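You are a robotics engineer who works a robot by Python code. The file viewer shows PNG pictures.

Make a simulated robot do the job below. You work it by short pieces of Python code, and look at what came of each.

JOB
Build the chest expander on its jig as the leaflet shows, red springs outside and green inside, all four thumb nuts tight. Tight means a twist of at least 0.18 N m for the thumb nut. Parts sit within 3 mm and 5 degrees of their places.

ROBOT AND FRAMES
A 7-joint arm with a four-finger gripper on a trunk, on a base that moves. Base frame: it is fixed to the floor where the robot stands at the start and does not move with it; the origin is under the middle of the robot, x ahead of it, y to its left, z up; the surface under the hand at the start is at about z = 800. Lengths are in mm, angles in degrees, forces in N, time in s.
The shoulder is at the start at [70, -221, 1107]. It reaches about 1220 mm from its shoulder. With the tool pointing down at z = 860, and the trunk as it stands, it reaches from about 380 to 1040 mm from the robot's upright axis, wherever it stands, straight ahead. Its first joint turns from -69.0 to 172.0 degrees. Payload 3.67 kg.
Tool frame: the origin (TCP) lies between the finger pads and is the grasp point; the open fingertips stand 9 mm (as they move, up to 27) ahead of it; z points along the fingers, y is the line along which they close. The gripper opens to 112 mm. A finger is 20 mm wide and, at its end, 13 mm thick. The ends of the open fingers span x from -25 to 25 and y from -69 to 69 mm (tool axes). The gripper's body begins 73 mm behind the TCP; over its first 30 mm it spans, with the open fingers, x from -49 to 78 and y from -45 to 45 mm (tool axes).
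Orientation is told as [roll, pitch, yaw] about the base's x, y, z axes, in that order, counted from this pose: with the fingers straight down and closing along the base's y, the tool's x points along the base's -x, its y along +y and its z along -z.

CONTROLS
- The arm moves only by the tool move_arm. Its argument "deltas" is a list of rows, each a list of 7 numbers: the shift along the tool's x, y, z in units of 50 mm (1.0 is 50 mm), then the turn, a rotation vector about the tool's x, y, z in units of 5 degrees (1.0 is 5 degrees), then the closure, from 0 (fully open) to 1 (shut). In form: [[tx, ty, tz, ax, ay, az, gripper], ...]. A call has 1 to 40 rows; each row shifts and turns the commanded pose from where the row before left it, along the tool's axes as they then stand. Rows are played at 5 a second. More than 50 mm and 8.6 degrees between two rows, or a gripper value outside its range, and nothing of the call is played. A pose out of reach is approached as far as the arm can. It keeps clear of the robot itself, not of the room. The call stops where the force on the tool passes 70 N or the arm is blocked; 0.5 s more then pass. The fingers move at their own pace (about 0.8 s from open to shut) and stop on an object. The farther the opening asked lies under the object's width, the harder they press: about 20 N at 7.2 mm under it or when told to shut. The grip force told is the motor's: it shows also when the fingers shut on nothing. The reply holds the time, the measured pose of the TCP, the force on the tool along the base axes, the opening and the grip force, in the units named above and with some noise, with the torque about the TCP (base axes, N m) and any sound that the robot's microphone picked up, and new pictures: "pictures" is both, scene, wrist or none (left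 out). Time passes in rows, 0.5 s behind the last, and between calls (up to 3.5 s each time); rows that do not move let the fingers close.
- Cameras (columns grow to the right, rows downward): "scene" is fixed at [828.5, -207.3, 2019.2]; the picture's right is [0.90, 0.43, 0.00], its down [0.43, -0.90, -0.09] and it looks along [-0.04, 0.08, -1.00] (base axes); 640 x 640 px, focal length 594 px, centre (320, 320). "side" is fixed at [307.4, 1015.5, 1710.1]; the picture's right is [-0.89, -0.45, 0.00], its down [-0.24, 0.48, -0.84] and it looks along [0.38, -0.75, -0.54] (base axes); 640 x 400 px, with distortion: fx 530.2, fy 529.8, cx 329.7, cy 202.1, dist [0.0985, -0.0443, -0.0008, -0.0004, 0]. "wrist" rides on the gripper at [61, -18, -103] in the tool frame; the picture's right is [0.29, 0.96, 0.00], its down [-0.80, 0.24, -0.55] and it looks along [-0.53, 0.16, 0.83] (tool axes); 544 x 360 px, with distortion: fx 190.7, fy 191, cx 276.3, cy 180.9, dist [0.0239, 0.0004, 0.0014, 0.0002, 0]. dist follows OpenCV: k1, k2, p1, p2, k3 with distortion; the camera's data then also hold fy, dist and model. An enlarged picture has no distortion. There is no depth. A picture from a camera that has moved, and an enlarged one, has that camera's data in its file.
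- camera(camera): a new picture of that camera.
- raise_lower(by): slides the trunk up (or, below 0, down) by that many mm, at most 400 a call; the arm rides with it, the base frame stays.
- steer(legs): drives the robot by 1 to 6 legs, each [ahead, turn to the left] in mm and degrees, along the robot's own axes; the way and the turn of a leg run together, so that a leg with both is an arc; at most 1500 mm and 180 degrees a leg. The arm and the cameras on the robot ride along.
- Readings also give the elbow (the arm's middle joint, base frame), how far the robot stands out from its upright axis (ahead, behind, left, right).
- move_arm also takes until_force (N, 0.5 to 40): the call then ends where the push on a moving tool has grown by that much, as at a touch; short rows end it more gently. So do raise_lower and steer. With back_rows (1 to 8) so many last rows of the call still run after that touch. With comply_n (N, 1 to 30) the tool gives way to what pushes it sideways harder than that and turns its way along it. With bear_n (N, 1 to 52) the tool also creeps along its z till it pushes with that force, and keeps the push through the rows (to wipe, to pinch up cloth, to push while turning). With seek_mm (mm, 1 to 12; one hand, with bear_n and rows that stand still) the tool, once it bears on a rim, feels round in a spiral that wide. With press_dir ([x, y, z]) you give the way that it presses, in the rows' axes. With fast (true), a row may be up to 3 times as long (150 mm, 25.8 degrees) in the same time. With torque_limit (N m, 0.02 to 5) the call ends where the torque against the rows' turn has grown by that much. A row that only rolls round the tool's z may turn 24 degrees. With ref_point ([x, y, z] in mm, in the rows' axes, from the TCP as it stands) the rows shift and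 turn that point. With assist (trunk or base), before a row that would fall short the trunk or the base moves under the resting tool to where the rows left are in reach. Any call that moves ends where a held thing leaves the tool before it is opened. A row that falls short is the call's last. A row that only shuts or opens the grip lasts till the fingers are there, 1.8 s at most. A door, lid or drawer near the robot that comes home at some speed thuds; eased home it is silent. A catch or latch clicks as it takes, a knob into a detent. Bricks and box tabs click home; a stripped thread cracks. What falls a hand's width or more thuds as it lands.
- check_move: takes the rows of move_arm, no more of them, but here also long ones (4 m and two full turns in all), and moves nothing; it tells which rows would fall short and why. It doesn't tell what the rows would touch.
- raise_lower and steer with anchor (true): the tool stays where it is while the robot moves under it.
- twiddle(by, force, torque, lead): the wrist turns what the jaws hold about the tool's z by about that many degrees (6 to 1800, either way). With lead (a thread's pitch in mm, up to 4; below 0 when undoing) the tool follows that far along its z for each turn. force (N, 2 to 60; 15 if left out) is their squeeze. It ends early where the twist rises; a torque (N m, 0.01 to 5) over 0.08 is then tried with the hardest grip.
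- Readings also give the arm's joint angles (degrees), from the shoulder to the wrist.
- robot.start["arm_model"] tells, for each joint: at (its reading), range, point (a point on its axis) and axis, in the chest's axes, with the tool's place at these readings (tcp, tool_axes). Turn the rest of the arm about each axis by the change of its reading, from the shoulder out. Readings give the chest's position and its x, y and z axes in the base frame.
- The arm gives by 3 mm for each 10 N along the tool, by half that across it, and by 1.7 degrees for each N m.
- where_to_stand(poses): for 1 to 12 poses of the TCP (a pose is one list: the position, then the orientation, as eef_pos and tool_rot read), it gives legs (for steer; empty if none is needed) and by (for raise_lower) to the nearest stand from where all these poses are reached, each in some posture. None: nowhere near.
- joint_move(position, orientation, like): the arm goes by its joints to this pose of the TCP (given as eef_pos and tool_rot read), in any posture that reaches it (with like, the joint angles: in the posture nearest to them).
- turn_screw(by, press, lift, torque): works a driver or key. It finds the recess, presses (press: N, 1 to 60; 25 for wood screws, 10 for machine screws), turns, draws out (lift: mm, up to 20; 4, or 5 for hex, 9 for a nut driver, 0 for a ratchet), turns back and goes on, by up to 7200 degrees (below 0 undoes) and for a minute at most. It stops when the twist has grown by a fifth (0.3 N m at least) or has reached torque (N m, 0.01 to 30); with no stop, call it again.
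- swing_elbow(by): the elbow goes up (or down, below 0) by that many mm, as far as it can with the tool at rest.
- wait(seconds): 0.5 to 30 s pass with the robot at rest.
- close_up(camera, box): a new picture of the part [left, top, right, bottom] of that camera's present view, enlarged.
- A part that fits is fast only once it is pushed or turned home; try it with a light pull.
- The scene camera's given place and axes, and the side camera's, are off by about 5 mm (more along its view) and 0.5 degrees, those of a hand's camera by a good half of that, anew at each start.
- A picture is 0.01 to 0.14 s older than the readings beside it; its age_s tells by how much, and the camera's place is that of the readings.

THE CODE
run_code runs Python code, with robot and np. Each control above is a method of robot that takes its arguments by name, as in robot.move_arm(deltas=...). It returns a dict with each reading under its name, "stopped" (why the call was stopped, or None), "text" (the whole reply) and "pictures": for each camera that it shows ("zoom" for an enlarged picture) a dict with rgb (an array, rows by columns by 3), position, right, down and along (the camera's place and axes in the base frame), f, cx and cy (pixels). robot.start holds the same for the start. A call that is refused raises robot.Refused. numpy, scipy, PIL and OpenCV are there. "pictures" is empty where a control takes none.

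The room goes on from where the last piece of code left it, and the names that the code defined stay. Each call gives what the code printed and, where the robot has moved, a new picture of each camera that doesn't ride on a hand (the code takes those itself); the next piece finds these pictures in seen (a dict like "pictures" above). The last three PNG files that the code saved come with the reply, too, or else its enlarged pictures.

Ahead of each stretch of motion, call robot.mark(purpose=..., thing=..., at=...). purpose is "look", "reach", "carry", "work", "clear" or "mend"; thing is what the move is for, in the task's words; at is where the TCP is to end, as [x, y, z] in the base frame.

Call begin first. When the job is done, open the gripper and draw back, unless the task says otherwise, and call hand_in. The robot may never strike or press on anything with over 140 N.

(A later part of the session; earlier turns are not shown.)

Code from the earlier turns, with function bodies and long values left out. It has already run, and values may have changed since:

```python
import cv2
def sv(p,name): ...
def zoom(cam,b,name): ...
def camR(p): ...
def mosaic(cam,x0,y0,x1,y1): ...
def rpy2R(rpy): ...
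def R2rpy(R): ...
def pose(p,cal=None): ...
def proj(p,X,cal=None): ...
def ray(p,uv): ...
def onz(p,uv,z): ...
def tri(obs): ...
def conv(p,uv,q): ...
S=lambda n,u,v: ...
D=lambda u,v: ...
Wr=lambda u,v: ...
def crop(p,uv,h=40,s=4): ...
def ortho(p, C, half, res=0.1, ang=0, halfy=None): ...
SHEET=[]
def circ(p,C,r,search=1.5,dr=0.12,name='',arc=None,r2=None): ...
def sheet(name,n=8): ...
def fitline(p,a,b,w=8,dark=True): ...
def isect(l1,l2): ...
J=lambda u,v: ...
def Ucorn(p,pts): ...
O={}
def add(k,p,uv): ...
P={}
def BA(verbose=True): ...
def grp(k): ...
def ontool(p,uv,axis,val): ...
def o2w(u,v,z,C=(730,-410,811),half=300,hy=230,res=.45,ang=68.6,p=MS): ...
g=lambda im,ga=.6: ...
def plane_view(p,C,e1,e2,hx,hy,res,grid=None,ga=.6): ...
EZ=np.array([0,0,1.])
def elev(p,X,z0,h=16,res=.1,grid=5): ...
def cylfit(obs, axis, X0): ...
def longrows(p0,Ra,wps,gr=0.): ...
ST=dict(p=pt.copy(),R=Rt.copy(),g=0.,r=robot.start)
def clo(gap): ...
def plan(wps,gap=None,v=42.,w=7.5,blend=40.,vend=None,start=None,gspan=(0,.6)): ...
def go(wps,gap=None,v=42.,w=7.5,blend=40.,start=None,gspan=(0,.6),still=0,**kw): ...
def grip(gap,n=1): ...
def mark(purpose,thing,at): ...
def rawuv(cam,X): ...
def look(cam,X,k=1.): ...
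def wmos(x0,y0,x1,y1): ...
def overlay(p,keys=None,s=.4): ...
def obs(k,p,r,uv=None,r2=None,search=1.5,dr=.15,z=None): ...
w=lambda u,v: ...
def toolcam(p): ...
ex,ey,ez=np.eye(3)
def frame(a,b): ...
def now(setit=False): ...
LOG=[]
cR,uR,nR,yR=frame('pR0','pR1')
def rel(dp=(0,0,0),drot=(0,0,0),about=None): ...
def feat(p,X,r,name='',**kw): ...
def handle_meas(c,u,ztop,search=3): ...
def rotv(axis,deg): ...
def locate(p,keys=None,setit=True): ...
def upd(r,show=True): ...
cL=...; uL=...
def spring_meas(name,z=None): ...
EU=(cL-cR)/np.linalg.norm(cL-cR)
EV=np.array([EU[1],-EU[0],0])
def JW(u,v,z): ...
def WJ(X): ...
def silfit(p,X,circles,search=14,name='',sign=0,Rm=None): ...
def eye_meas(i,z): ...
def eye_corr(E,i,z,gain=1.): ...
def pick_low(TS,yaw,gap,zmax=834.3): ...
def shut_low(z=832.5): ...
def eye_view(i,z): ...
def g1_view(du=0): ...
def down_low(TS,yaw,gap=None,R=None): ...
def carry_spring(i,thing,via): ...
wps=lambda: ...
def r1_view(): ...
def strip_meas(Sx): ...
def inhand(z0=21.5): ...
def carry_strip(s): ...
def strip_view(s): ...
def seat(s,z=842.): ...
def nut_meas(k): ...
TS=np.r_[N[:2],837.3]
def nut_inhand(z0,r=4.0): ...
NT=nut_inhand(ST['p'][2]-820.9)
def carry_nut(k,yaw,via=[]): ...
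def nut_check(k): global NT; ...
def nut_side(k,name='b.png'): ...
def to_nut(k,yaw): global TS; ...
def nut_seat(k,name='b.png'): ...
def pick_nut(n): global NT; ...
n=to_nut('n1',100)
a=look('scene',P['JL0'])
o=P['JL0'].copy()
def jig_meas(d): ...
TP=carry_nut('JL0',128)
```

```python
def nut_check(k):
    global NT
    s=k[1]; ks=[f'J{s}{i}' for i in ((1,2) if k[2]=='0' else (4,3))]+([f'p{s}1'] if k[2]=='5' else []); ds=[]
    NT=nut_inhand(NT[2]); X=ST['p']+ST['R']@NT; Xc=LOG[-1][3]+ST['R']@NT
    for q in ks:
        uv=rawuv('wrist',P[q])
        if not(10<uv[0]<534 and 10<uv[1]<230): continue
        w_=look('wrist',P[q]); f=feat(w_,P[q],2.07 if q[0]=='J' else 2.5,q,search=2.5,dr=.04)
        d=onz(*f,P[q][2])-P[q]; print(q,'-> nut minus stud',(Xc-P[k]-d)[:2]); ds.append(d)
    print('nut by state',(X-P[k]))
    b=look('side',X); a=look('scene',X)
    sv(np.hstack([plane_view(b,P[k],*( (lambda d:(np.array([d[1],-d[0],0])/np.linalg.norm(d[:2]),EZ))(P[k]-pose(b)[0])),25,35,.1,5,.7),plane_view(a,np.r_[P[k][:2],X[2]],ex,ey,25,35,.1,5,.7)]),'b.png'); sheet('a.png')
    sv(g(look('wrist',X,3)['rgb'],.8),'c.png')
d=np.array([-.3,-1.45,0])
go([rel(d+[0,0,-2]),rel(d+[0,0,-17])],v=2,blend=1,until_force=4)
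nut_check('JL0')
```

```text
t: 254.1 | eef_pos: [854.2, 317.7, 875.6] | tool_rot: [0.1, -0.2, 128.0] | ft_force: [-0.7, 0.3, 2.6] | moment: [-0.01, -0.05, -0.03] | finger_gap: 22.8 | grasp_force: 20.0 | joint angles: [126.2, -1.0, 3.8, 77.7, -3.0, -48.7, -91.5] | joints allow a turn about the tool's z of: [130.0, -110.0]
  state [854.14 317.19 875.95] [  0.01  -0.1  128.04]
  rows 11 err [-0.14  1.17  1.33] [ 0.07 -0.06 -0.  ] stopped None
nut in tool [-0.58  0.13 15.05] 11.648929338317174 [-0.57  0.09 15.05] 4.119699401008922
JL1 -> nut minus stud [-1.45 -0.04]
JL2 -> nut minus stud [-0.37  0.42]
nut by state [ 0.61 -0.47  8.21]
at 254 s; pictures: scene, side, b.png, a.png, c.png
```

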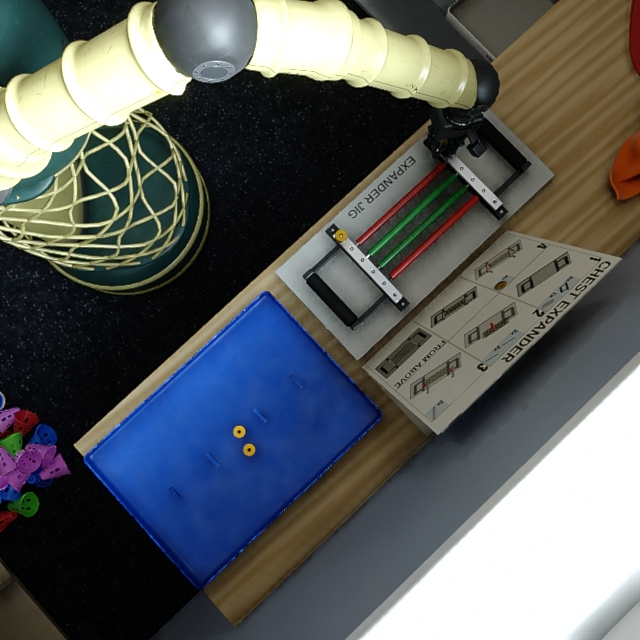

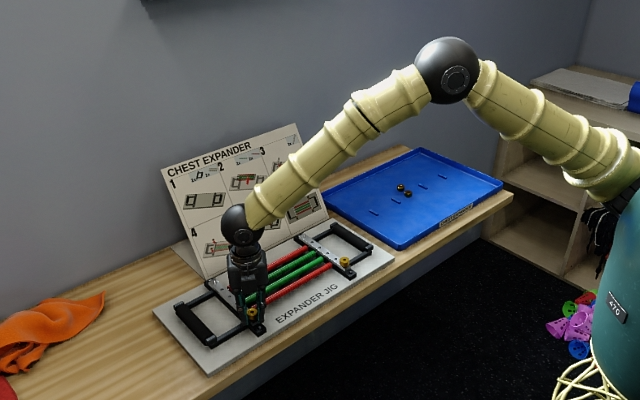

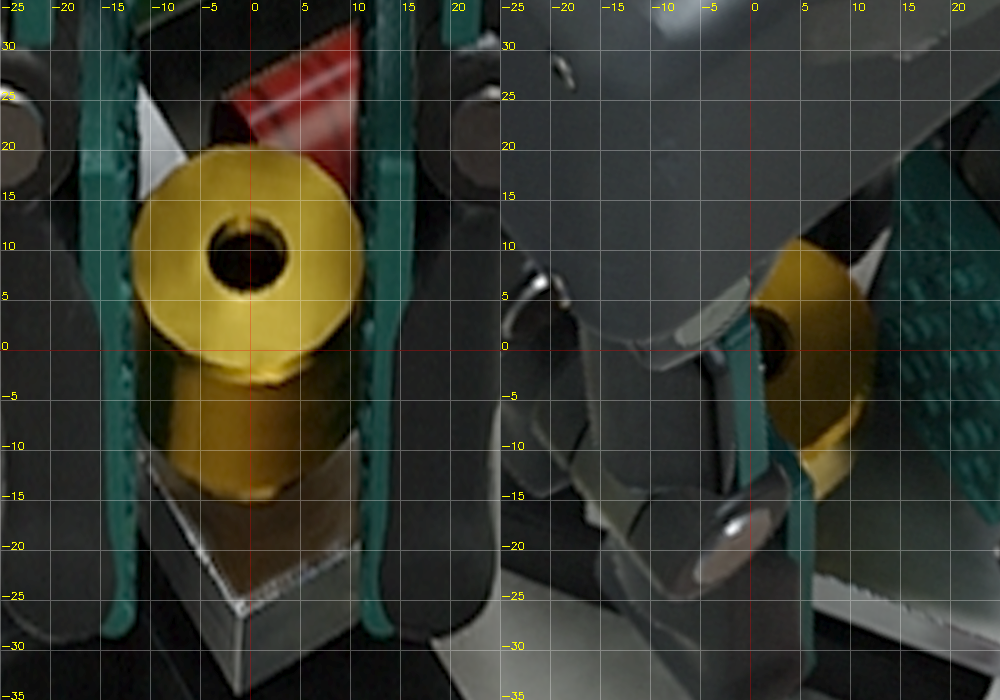

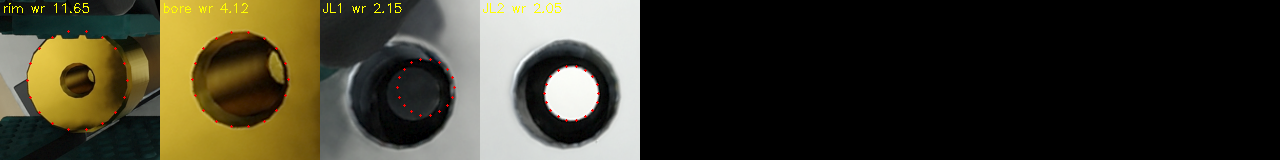

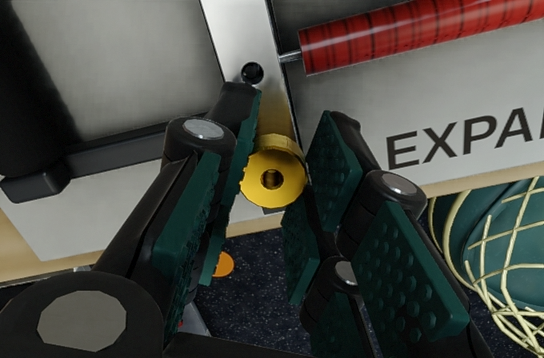

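```python
def tighten(k,first=6):
    mark('work','thumb nut',TP-[0,0,10.8])
    r=upd(robot.move_arm(deltas=[[0,0,0,0,0,3.6,1.]]*first,bear_n=3,torque_limit=.25))
    assert not r['stopped']
    r=upd(robot.twiddle(by=1440,force=15,torque=.27,lead=1.)); ST['g']=clo(r['finger_gap'])
    nut_side(k); nut_inhand(ST['p'][2]-858.9); sheet('a.png')
tighten('JL0')
```

```text
t: 256.1 | eef_pos: [854.2, 317.7, 875.2] | tool_rot: [0.3, 0.2, 19.7] | ft_force: [-0.8, -0.4, 1.1] | moment: [0.07, 0.01, 0.05] | finger_gap: 22.8 | grasp_force: 20.4 | joint angles: [124.7, -15.3, -15.7, 77.6, 28.3, -52.3, -3.2] | joints allow a turn about the tool's z of: [30.0, -220.0]
  state [853.09 318.1  875.51] [ 0.32  0.34 19.78]
t: 305.4 | eef_pos: [853.6, 316.8, 870.0] | tool_rot: [0.2, -1.3, 167.7] | ft_force: [0.3, -1.0, -1.0] | mean force: [-0.35, 0.26, 0.33] | moment: [0.01, 0.05, 0.02] | finger_gap: 34.9 | grasp_force: 0.1 | joint angles: [121.7, 14.0, 25.0, 76.9, -34.5, -55.0, -111.7] | fingers rolled: 990.0 | strokes: 9 | stopped: the twist at the wrist rose to the torque asked for
  state [854.29 317.11 870.99] [  0.18  -1.21 167.69]
nut in tool [-0.18 -0.02 12.09] 12.046925881893596 [-0.72 -0.13 12.09] 4.085643826168951
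at 305 s; pictures: scene, side, b.png, c.png, a.png
```

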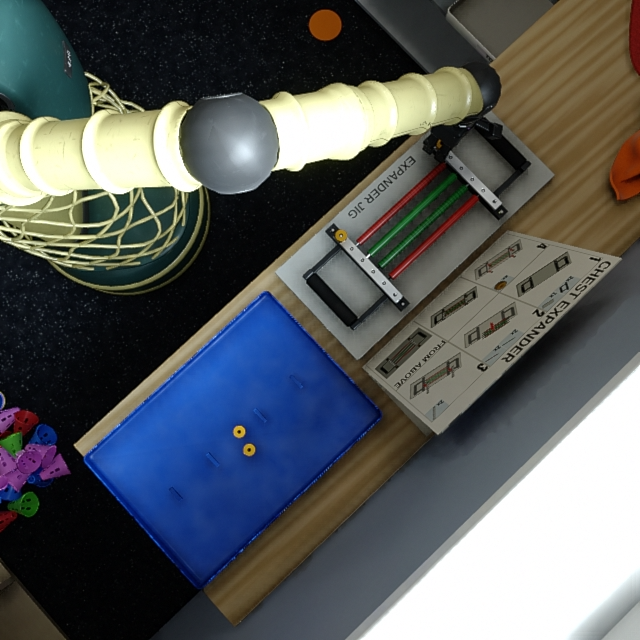

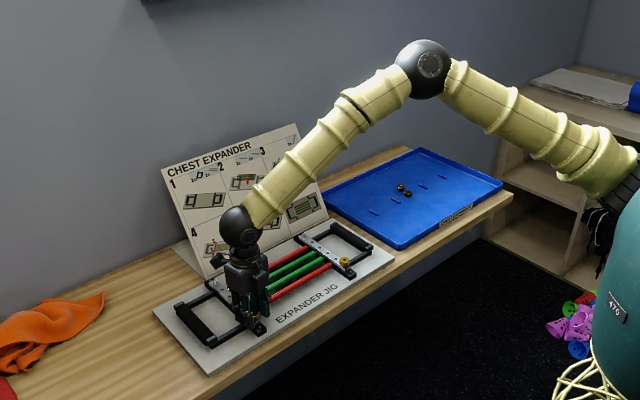

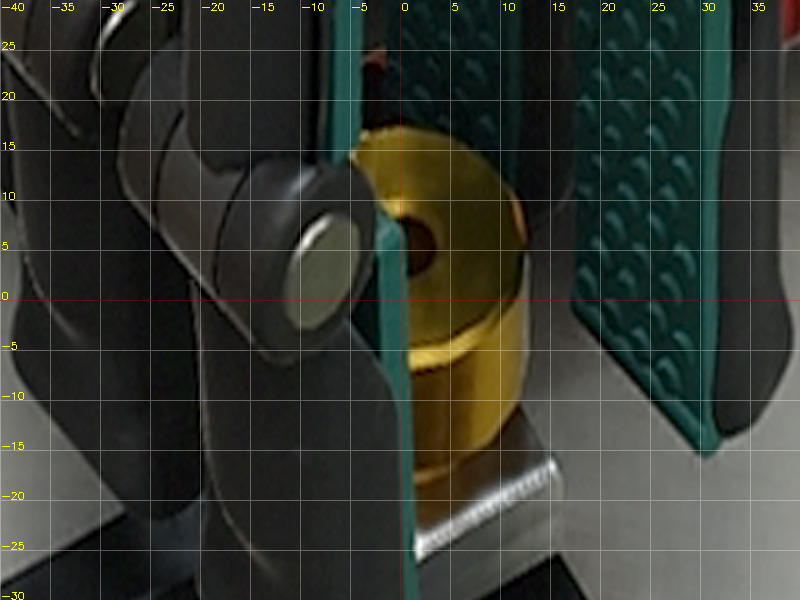

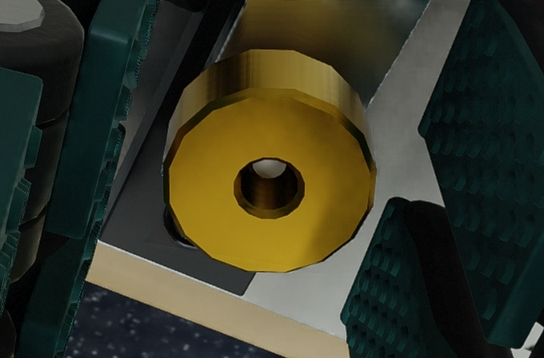

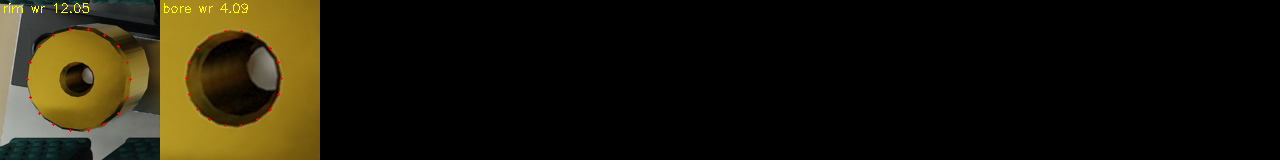

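```python
n=to_nut('n2',135); nut_seat('JL0'); jig_meas(dict(R=(1,2,3,4,5),L=(1,2,3,4,5))); sheet('a.png')
```

```text
n2 [ 735.9  -385.23  820.9 ] [-0.06 -0.06]
every row is in reach
t: 310.5 | eef_pos: [736.6, -386.2, 858.3] | tool_rot: [-0.2, -0.1, 135.4] | ft_force: [-0.3, 1.2, 0.2] | mean force: [-0.06, 0.15, -0.28] | moment: [-0.01, 0.01, -0.02] | finger_gap: 34.9 | grasp_force: 0.0 | joint angles: [162.8, 37.1, -44.8, 113.8, -23.9, -29.5, -137.4] | joints allow a turn about the tool's z of: [360.0, -50.0]
  state [ 736.17 -385.83  859.52] [ -0.15  -0.12 135.41]
  rows 24 err [ 0.27 -0.6   1.22] [ 0.19 -0.02  0.41] stopped None
off tool [-0.57 -0.18 22.22]
nut in tool [-0.45 -0.02 38.62] 12.213486301923156 [-0.99  0.16 38.62] 4.101679047037193
JL0 nut top [852.68 317.94 858.96] [-0.37 -0.11  6.26] [0.03, 0.03]
R moved [(1, 0.04, -0.03), (2, 0.03, -0.02), (3, 0.04, -0.03), (4, 0.02, -0.01), (5, 0.02, -0.01)]
   [[-139.63, -48.97], [-139.63, -16.93], [-139.65, 15.15], [-139.68, 47.17], [-139.7, 79.21]]
L moved [(1, -0.26, -0.35), (2, -0.27, -0.36), (3, -0.32, -0.35), (4, -0.34, -0.34), (5, -0.37, -0.37)]
   [[140.56, -48.73], [140.57, -16.7], [140.54, 15.37], [140.54, 47.4], [140.43, 79.42]]
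at 310 s; pictures: scene, side, c.png, b.png, a.png
```

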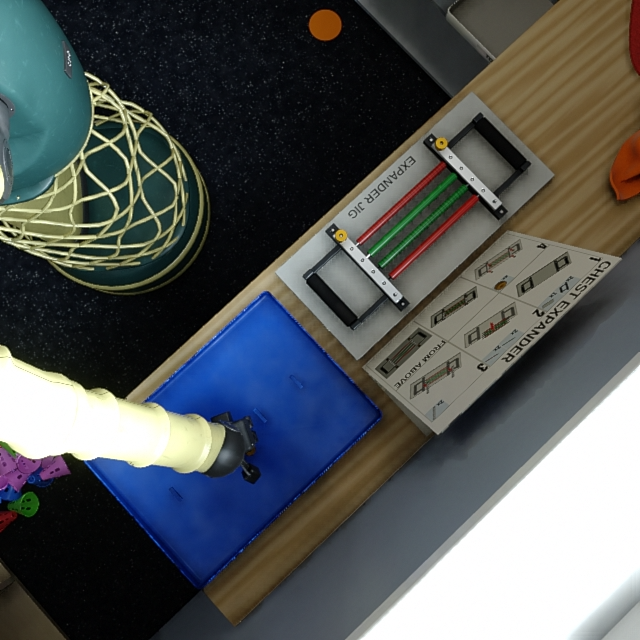

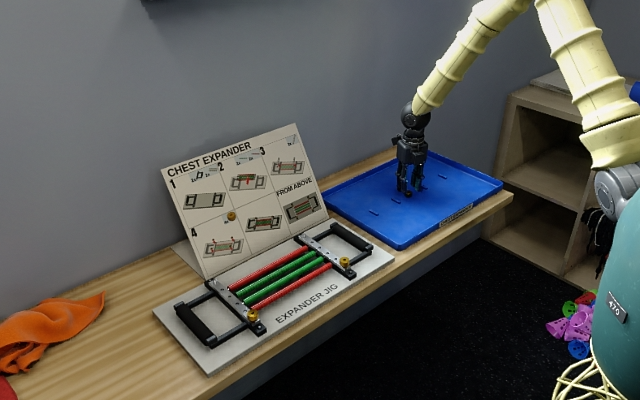

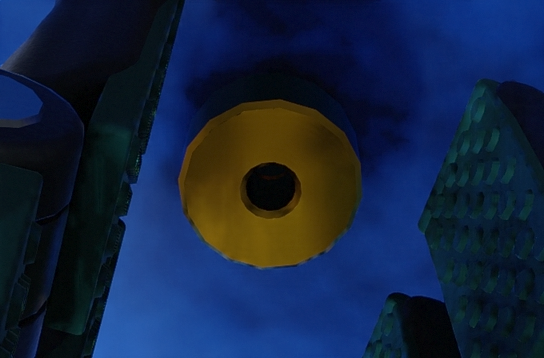

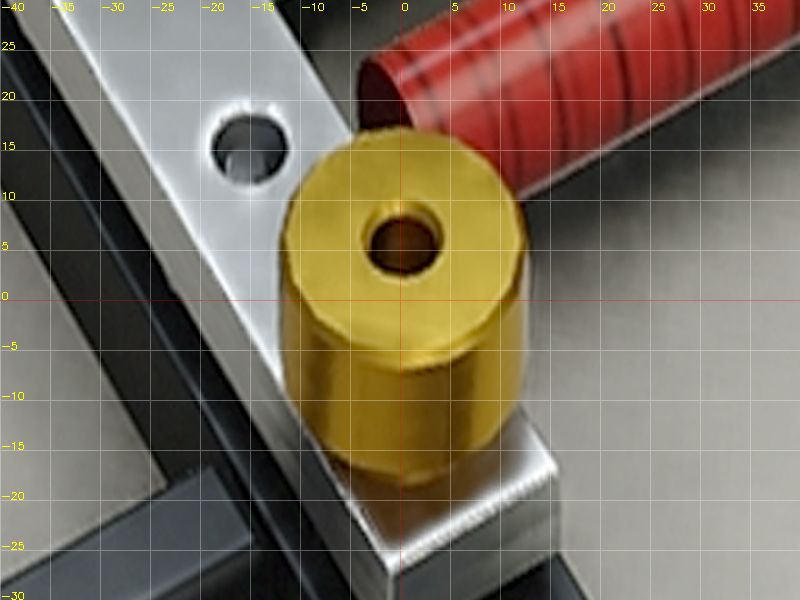

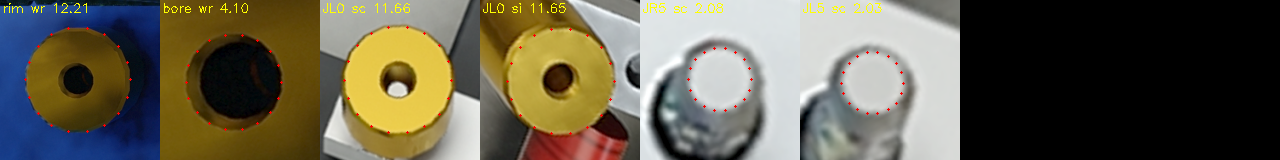

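```python
def pick_nut(n):
    global NT
    assert np.hypot(n[0],n[1])<5
    dz=ST['p'][2]-839.2
    go([rel(ST['R']@[n[0]*.7,n[1]*.7,5]),rel(ST['R']@[n[0]*.7,n[1]*.7,dz])],v=6,blend=2,still=1)
    n=nut_inhand(ST['p'][2]-820.9); assert abs(n[0])<2.5 and abs(n[1])<3
    shut_low(838.6); assert 22<ST['r']['finger_gap']<24
    NT=nut_inhand(ST['p'][2]-820.9); assert np.hypot(NT[0],NT[1])<1.3
pick_nut(n)
TP=carry_nut('JR5',125); nut_check('JR5')
```

```text
t: 312.1 | eef_pos: [737.1, -385.9, 839.5] | tool_rot: [-0.2, -0.1, 135.4] | ft_force: [-0.5, 0.2, 0.3] | moment: [0.01, 0.01, -0.02] | finger_gap: 34.9 | grasp_force: 0.0 | joint angles: [161.0, 38.4, -44.2, 113.6, -24.4, -27.7, -137.0] | joints allow a turn about the tool's z of: [360.0, -50.0]
  state [ 737.05 -386.08  839.78] [ -0.17  -0.1  135.36]
  rows 7 err [ 1.08 -0.55  0.58] [ 0.   -0.03 -0.05] stopped None
nut in tool [-0.8  -0.21 18.88] 12.21998717927306 [-1.38 -0.03 18.88] 4.115718452388974
t: 313.1 | eef_pos: [737.7, -385.4, 836.5] | tool_rot: [-0.2, -0.1, 135.4] | ft_force: [0.0, 0.2, 1.6] | mean force: [0.12, -0.01, 0.32] | moment: [0.03, 0.02, 0.01] | finger_gap: 22.6 | grasp_force: 20.1 | joint angles: [160.9, 38.6, -44.2, 113.5, -24.4, -27.6, -137.0] | joints allow a turn about the tool's z of: [360.0, -50.0]
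  state [ 736.27 -386.51  837.81] [ -0.16  -0.12 135.41]
nut in tool [-0.01  0.03 16.91] 12.114907881579605 [-0.64 -0.05 16.91] 4.111892416385475
every row is in reach
t: 317.0 | eef_pos: [902.1, -1.3, 890.8] | tool_rot: [0.3, 0.4, 124.9] | ft_force: [-0.1, -0.2, -0.6] | mean force: [0.12, 0.2, -0.59] | moment: [0.0, 0.02, 0.01] | finger_gap: 22.6 | grasp_force: 20.0 | joint angles: [136.8, 16.2, -11.7, 93.1, -5.7, -41.7, -108.7] | joints allow a turn about the tool's z of: [330.0, -100.0]
  state [902.1   -0.55 891.37] [  0.27   0.37 124.92]
  rows 19 err [ 2.29  0.65 -1.34] [-0.46  0.01 -0.08] stopped None
nut in tool [-0.62 -0.01 16.91] 11.669551097257411 [-0.58 -0.03 16.91] 4.087921675797499
JR4 -> nut minus stud [ 1.62 -0.44]
JR3 -> nut minus stud [ 0.04 -0.59]
pR1 -> nut minus stud [1.43 1.67]
nut by state [ 1.94  1.03 21.75]
at 317 s; pictures: scene, side, b.png, a.png, c.png
```

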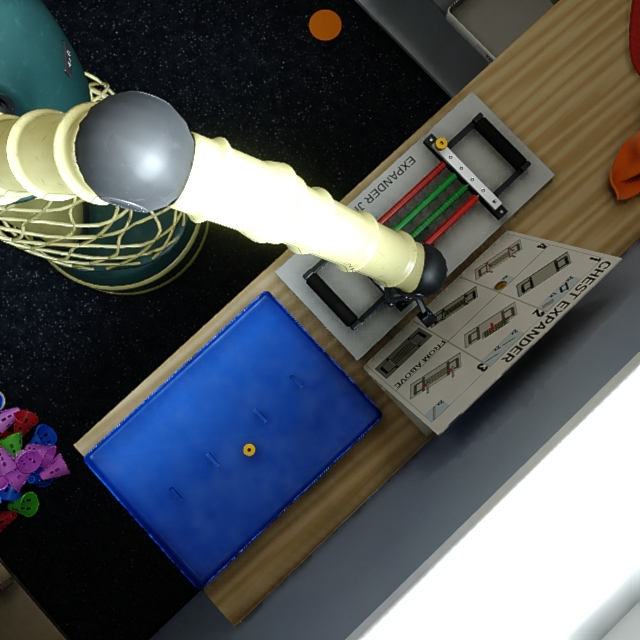

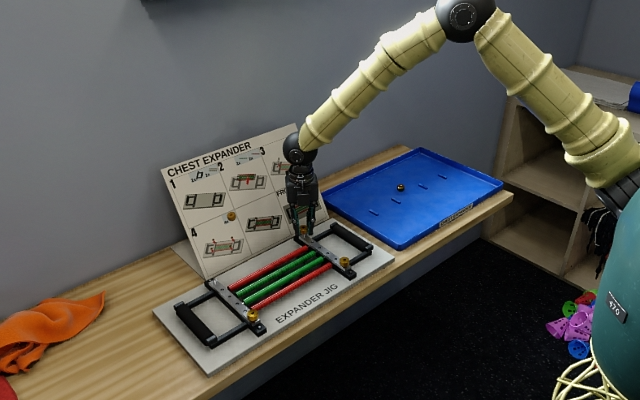

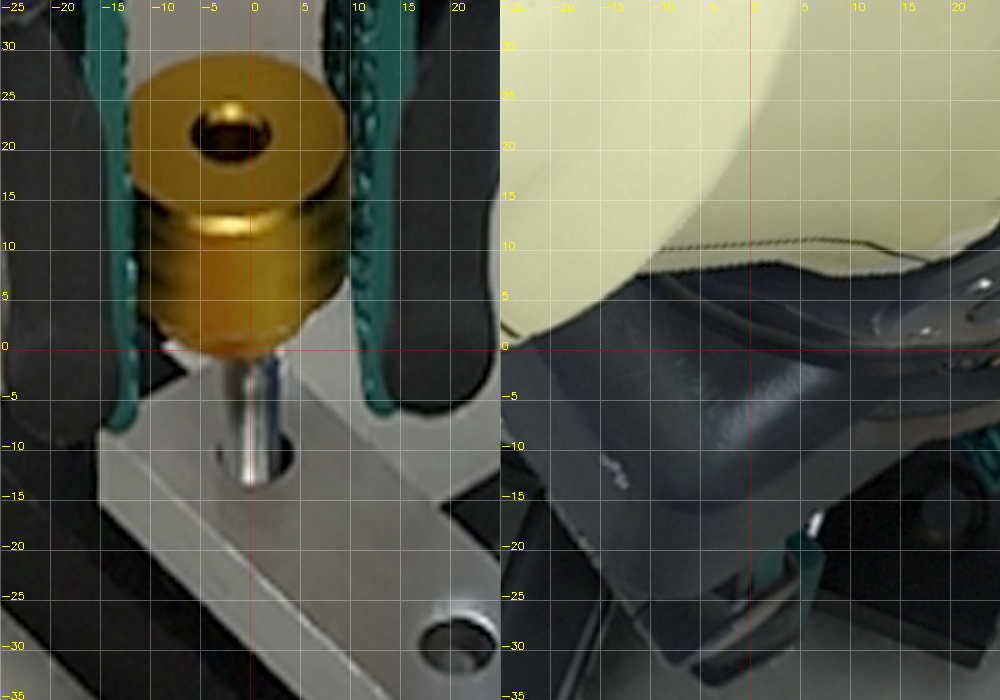

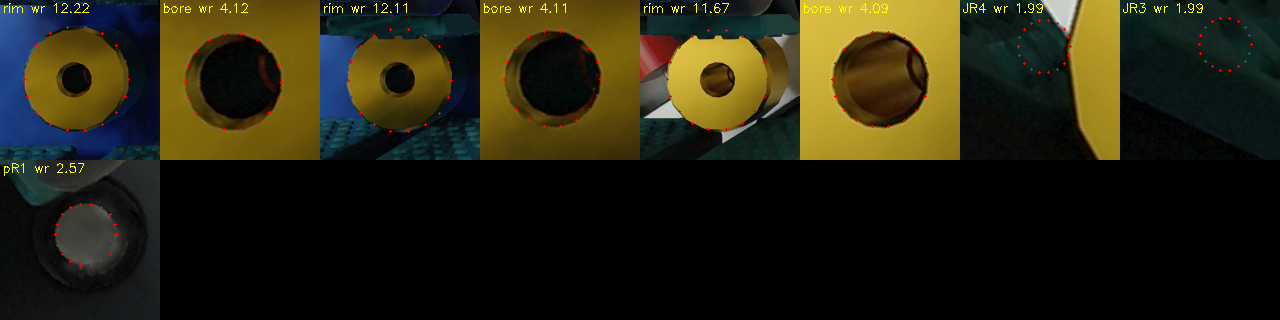

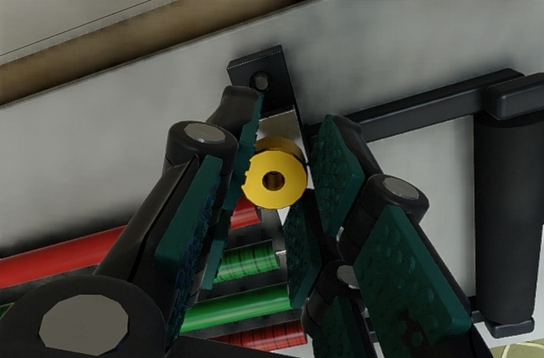

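```python
d=np.array([-1.45,-1.5,0])
go([rel(d+[0,0,-1]),rel(d+[0,0,-14.3])],v=2,blend=.6,until_force=4)
nut_check('JR5')
```

```text
t: 319.2 | eef_pos: [902.5, -1.6, 878.2] | tool_rot: [0.1, 0.2, 124.9] | ft_force: [-1.5, 0.4, 1.3] | moment: [0.06, 0.03, -0.01] | finger_gap: 22.6 | grasp_force: 19.8 | joint angles: [135.9, 16.6, -11.5, 93.2, -5.8, -40.6, -108.6] | joints allow a turn about the tool's z of: [330.0, -100.0]
  state [902.23  -1.95 878.81] [  0.08   0.25 124.88]
  rows 10 err [1.58 0.11 1.74] [ 0.21 -0.08 -0.04] stopped None
nut in tool [-0.51  0.03 16.91] 11.687817411568773 [-0.45  0.02 16.91] 4.097313675542175
JR4 -> nut minus stud [-0.74 -2.04]
JR3 -> nut minus stud [ 4.14 -2.58]
pR1 -> nut minus stud [0.36 0.33]
nut by state [ 2.12 -0.42  9.2 ]
at 319 s; pictures: scene, side, b.png, a.png, c.png
```

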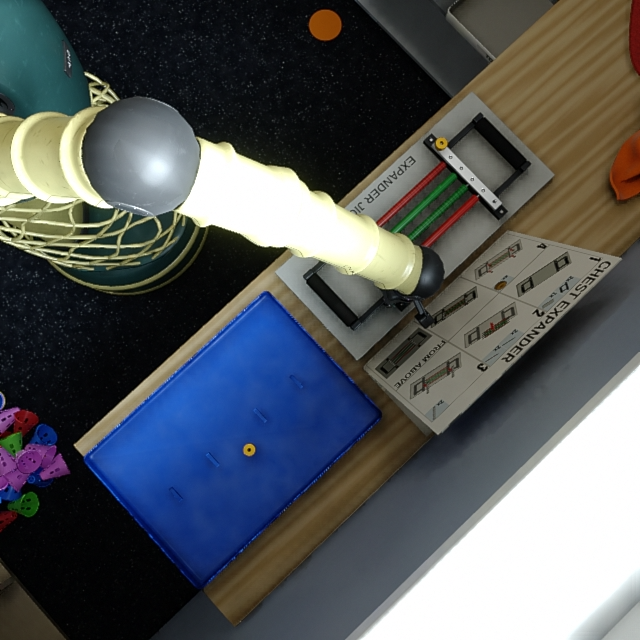

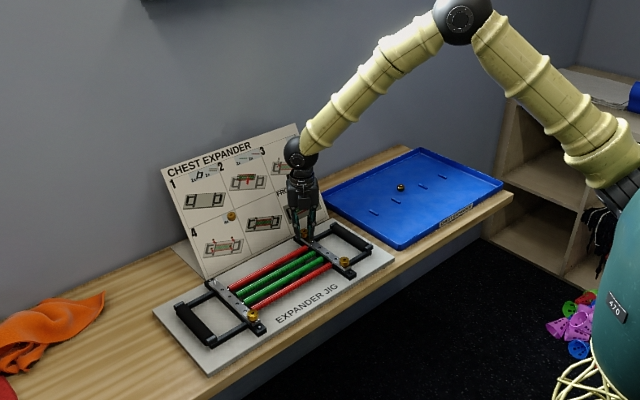

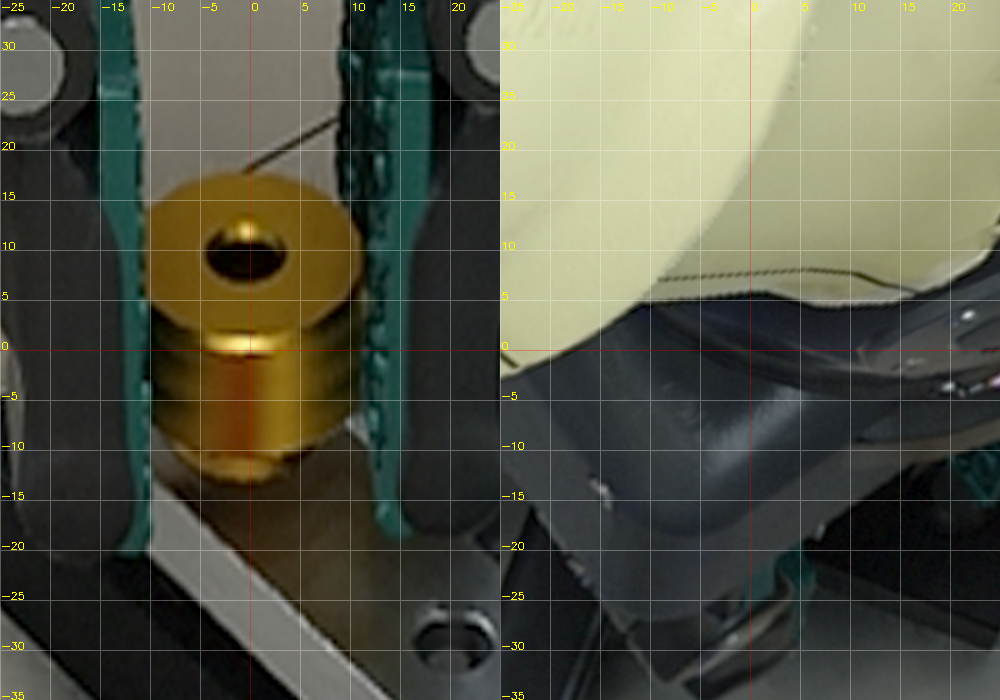

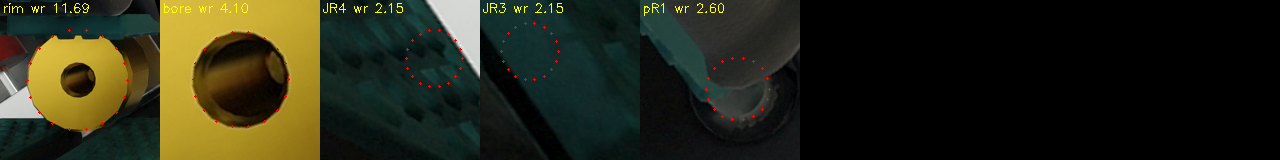

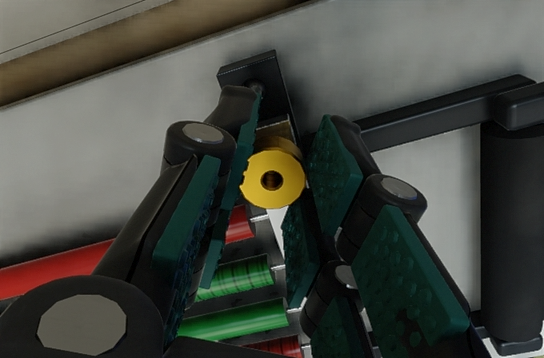

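```python
tighten('JR5',8)
```

```text
t: 321.6 | eef_pos: [902.2, -1.3, 877.8] | tool_rot: [-0.2, 0.0, -19.5] | ft_force: [-1.2, -0.8, 3.4] | moment: [0.06, 0.08, 0.03] | finger_gap: 22.6 | grasp_force: 19.9 | joint angles: [127.0, -4.4, -34.3, 93.2, 40.7, -48.2, 1.9] | joints allow a turn about the tool's z of: [180.0, -240.0]
  state [901.63  -0.94 877.83] [ -0.24   0.02 -19.42]
t: 364.1 | eef_pos: [900.4, -2.5, 876.4] | tool_rot: [-0.4, 0.1, -62.5] | ft_force: [-0.9, -0.1, 0.1] | mean force: [-0.42, -0.41, 0.24] | moment: [0.02, 0.02, 0.0] | finger_gap: 35.2 | grasp_force: 0.1 | joint angles: [131.6, 4.1, -24.3, 93.0, 22.7, -43.3, 57.4] | fingers rolled: 936.0 | strokes: 8 | stopped: the twist at the wrist rose to the torque asked for
  state [900.35  -2.07 877.29] [ -0.52   0.15 -62.48]
nut in tool [-0.58 -0.51 18.39] 11.632064698607373 [-0.62 -0.26 18.39] 3.8871005751118055
at 364 s; pictures: scene, side, b.png, c.png, a.png
```

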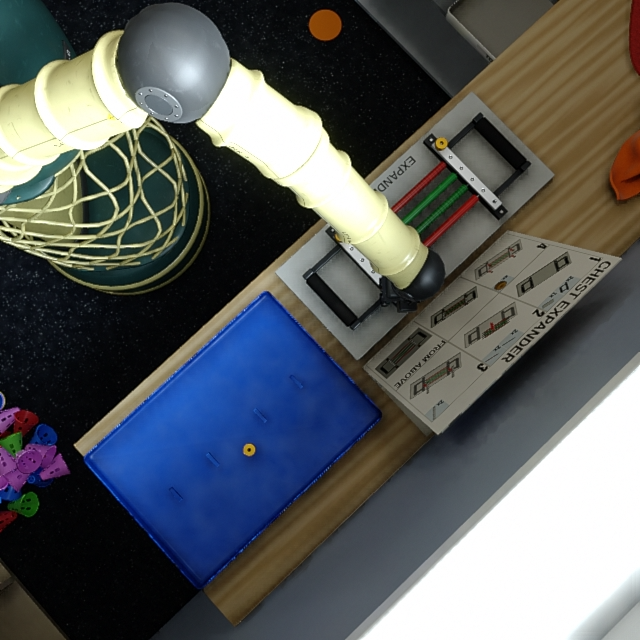

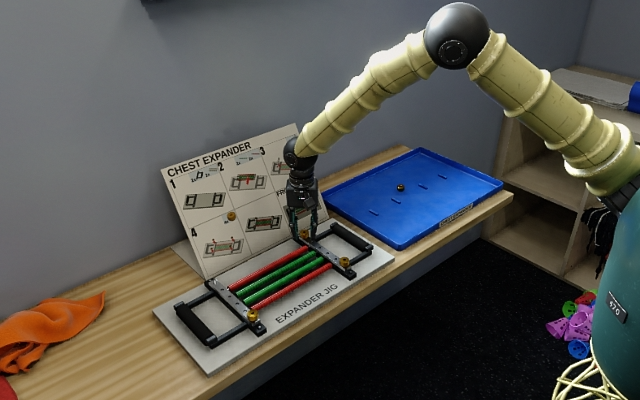

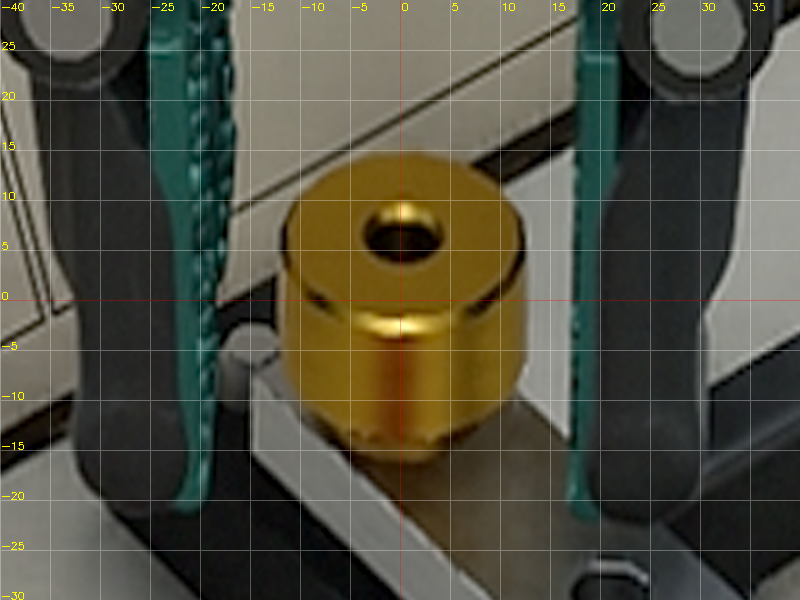

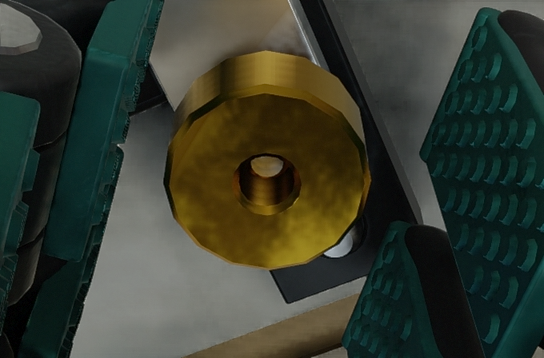

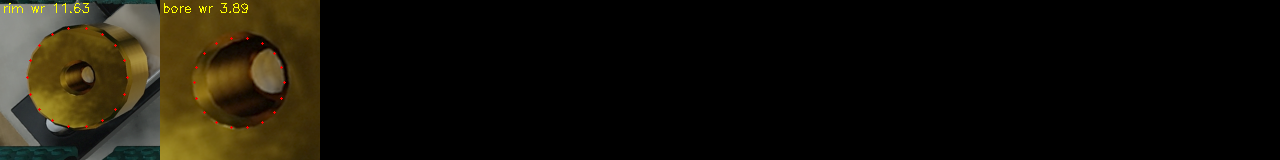

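```python
n=to_nut('n3',5); nut_seat('JR5'); jig_meas(dict(R=(1,2,3,4),L=(1,2,3,4,5))); sheet('a.png')
```

```text
n3 [ 769.83 -408.66  820.9 ] [ 0.   -0.05]
every row is in reach
t: 367.8 | eef_pos: [770.6, -409.7, 856.7] | tool_rot: [-0.1, 0.0, 5.0] | ft_force: [0.4, -0.2, 0.5] | mean force: [0.25, -0.06, -0.11] | moment: [-0.02, 0.01, 0.0] | finger_gap: 35.2 | grasp_force: 0.0 | joint angles: [159.2, 37.8, -44.7, 108.0, -17.7, -31.5, -13.6] | joints allow a turn about the tool's z of: [250.0, -170.0]
  state [ 769.98 -408.8   857.2 ] [-0.09  0.08  4.99]
  rows 17 err [ 0.16 -0.14 -1.1 ] [-0.1   0.07 -0.01] stopped None
off tool [ 0.12  0.18 19.9 ]
nut in tool [ 0.03  1.11 36.3 ] 11.609310470873957 [ 0.06  1.12 36.3 ] 4.067865655791797
JR5 nut top [899.62  -1.54 859.11] [-0.19 -0.34  6.42] [0.02, 0.02]
R moved [(1, 0.12, -0.05), (2, 0.0, -0.06), (3, -0.1, -0.06), (4, -0.18, -0.08)]
   [[-139.51, -49.01], [-139.63, -16.99], [-139.75, 15.09], [-139.86, 47.09]]
L moved [(1, 0.06, -0.01), (2, 0.06, -0.02), (3, 0.07, -0.01), (4, 0.07, -0.03), (5, 0.09, 0.02)]
   [[140.63, -48.74], [140.63, -16.72], [140.61, 15.36], [140.61, 47.37], [140.52, 79.44]]
at 368 s; pictures: scene, side, c.png, b.png, a.png
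```

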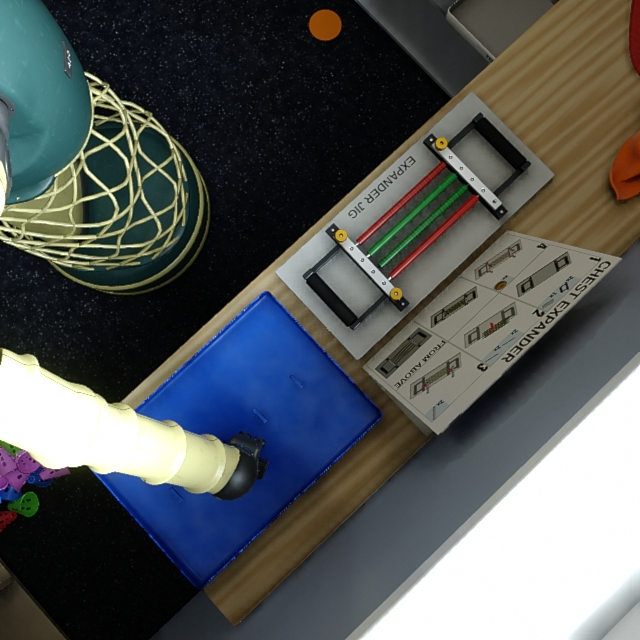

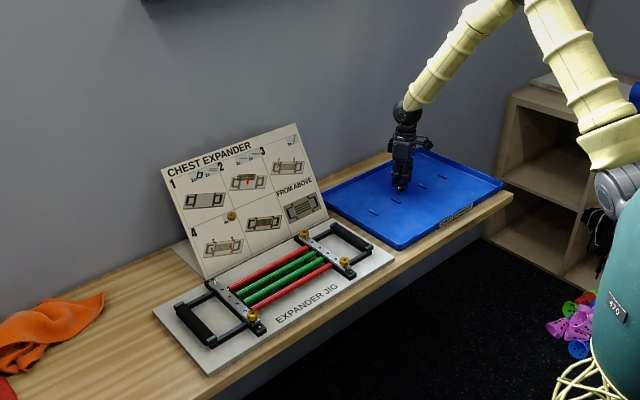

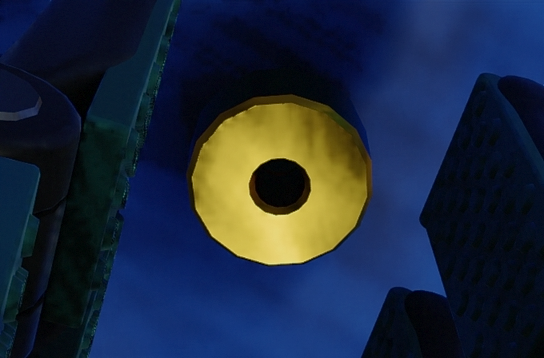

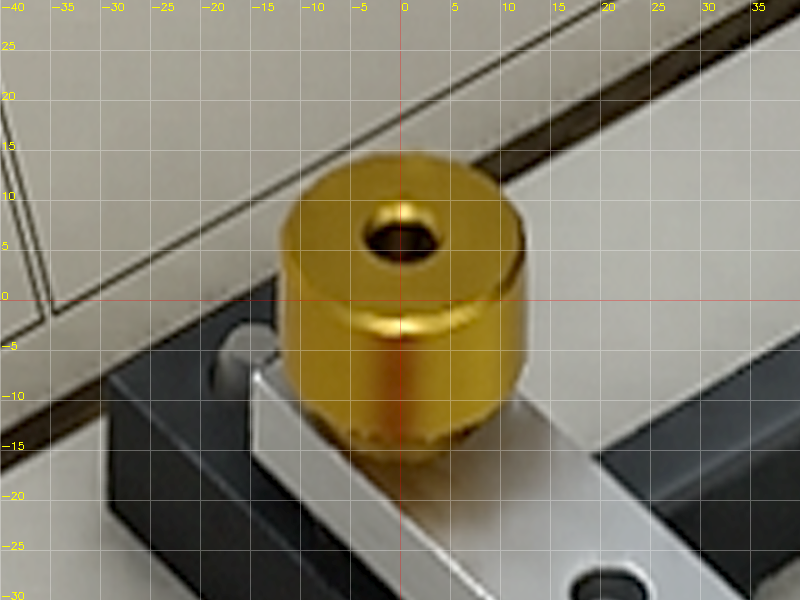

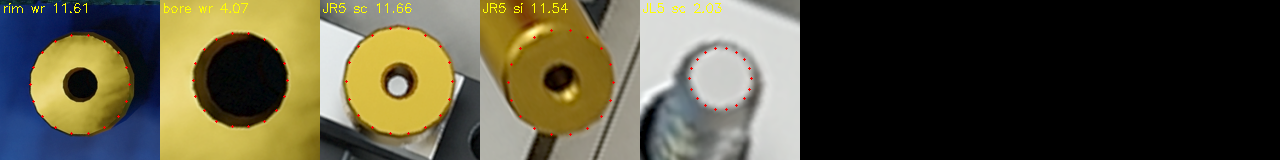

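```python
pick_nut(n)
TP=carry_nut('JL5',132,[(JW(-140,82,922),[0,0,82])]); nut_check('JL5')
```

```text
t: 369.2 | eef_pos: [769.9, -408.5, 837.7] | tool_rot: [0.0, 0.0, 5.0] | ft_force: [-0.3, 0.5, -0.3] | moment: [0.01, 0.02, 0.01] | finger_gap: 35.2 | grasp_force: 0.1 | joint angles: [157.5, 38.8, -44.0, 107.8, -17.8, -30.0, -13.4] | joints allow a turn about the tool's z of: [250.0, -180.0]
  state [ 770.16 -407.57  839.07] [-0.05  0.06  5.01]
  rows 6 err [ 0.29  0.48 -0.13] [ 0.04 -0.01  0.03] stopped None
nut in tool [ 1.06  0.02 18.17] 11.624307534773246 [ 1.08  0.01 18.17] 4.0739826829174
t: 370.2 | eef_pos: [769.9, -408.0, 838.0] | tool_rot: [0.0, 0.0, 5.0] | ft_force: [-0.4, -0.2, -0.2] | mean force: [-0.16, 0.27, 0.13] | moment: [0.05, -0.02, -0.03] | finger_gap: 22.8 | grasp_force: 19.7 | joint angles: [157.5, 38.8, -43.9, 107.9, -17.7, -30.1, -13.4] | joints allow a turn about the tool's z of: [250.0, -180.0]
  state [ 770.14 -407.04  839.37] [-0.04  0.07  5.02]
nut in tool [ 0.64 -0.1  18.47] 12.145413287778592 [ 0.04 -0.09 18.47] 4.077379514182407
every row is in reach
t: 375.7 | eef_pos: [1001.5, 260.6, 895.3] | tool_rot: [-0.1, 0.0, 131.8] | ft_force: [-0.6, 0.9, -0.9] | mean force: [0.12, 0.11, -0.52] | moment: [0.01, 0.02, 0.02] | finger_gap: 22.8 | grasp_force: 19.7 | joint angles: [114.7, 16.5, 23.1, 55.0, -30.8, -65.1, -91.0] | joints allow a turn about the tool's z of: [300.0, -90.0]
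  state [1000.84  260.42  896.43] [ -0.21   0.02 131.75]
  rows 27 err [-1.04  0.64  2.17] [ 0.12 -0.17 -0.25] stopped None
nut in tool [ 0.09 -0.06 18.47] 11.603355271979895 [ 0.08 -0.09 18.47] 4.080249764997408
JL4 -> nut minus stud [0.54 3.93]
JL3 -> nut minus stud [-3.98 -1.56]
pL1 -> nut minus stud [-1.15  1.35]
nut by state [-0.88  0.65 25.27]
at 376 s; pictures: scene, side, b.png, a.png, c.png
```

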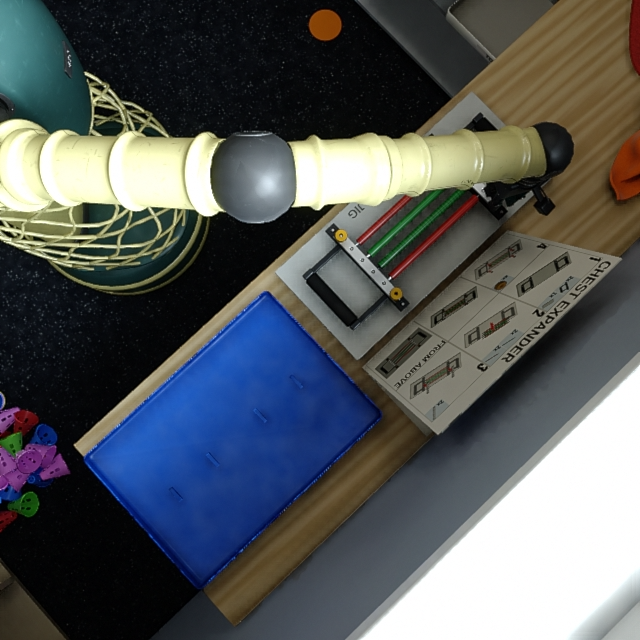

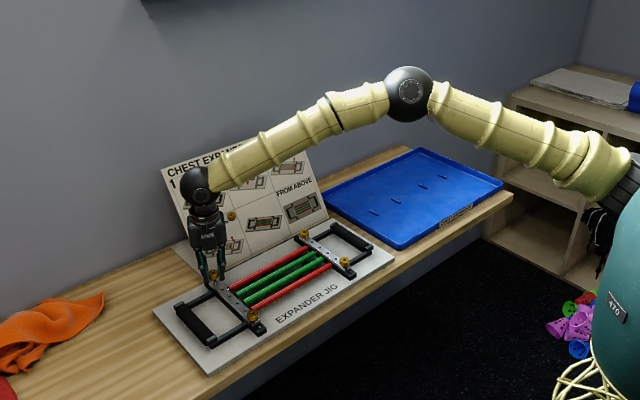

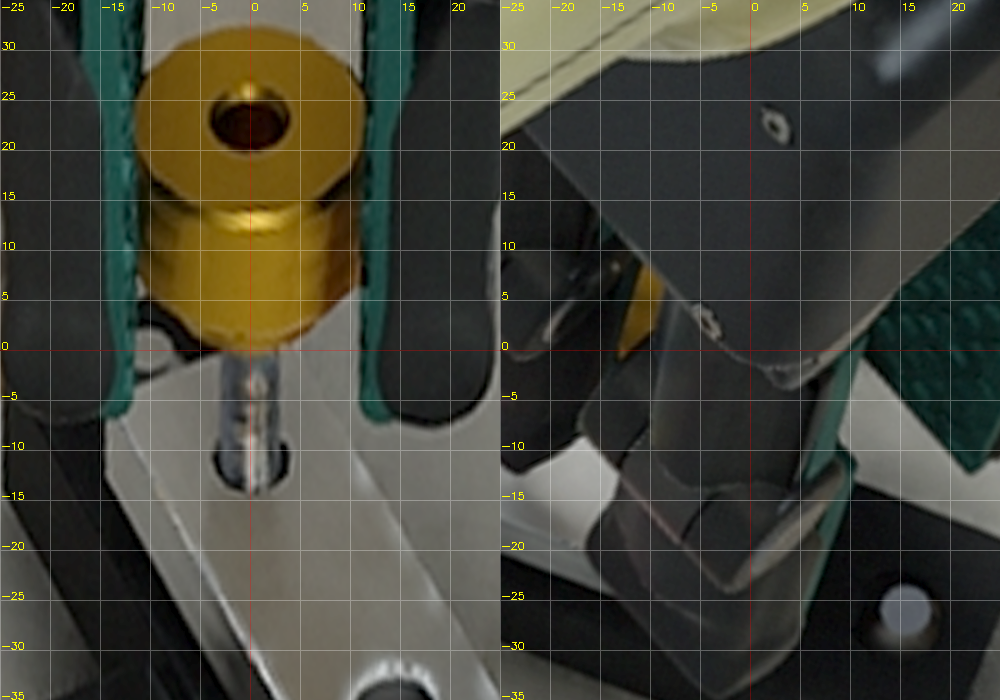

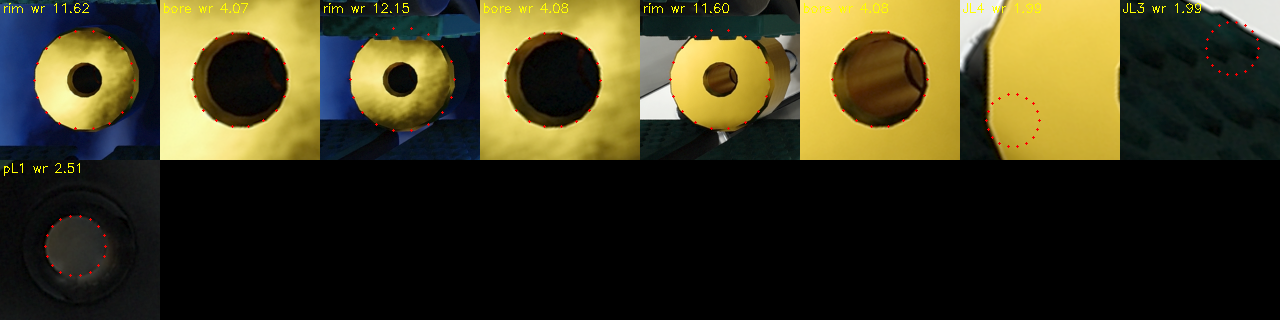

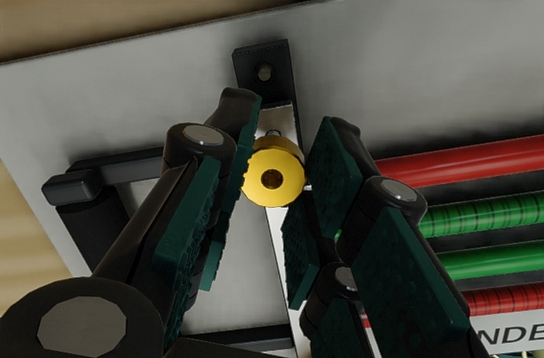

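```python
d=np.array([.9,-1.3,0])
go([rel(d+[0,0,-2]),rel(d+[0,0,-16.5])],v=2,blend=.6,until_force=4)
nut_check('JL5')
```

```text
t: 378.9 | eef_pos: [1002.6, 258.8, 878.6] | tool_rot: [-0.2, -0.1, 131.8] | ft_force: [-1.5, 0.9, -0.4] | moment: [0.03, 0.0, 0.0] | finger_gap: 22.8 | grasp_force: 20.1 | joint angles: [113.5, 17.0, 24.0, 54.8, -31.9, -64.4, -90.7] | joints allow a turn about the tool's z of: [300.0, -90.0] | stopped in row 11: the force on the tool changed by as much as was asked; the commanded pose now lies on the row's line, as far along as the tool got
  state [1002.29  257.6   880.02] [ -0.28  -0.07 131.79]
  rows 11 err [ 0.55 -1.52  0.09] [0.11 0.01 0.04] stopped stopped in row 11: the force on the tool changed by as much as was asked; the commanded pose now lies on the row's line, as far along as the tool got
nut in tool [ 0.06 -0.06 18.47] 11.595020286892568 [ 0.04 -0.08 18.47] 4.079645216072219
JL4 -> nut minus stud [ 0.21 -0.3 ]
JL3 -> nut minus stud [ 1.31 -3.45]
pL1 -> nut minus stud [ 0.37 -0.64]
nut by state [ 0.55 -2.11  8.86]
at 379 s; pictures: scene, side, b.png, a.png, c.png
```

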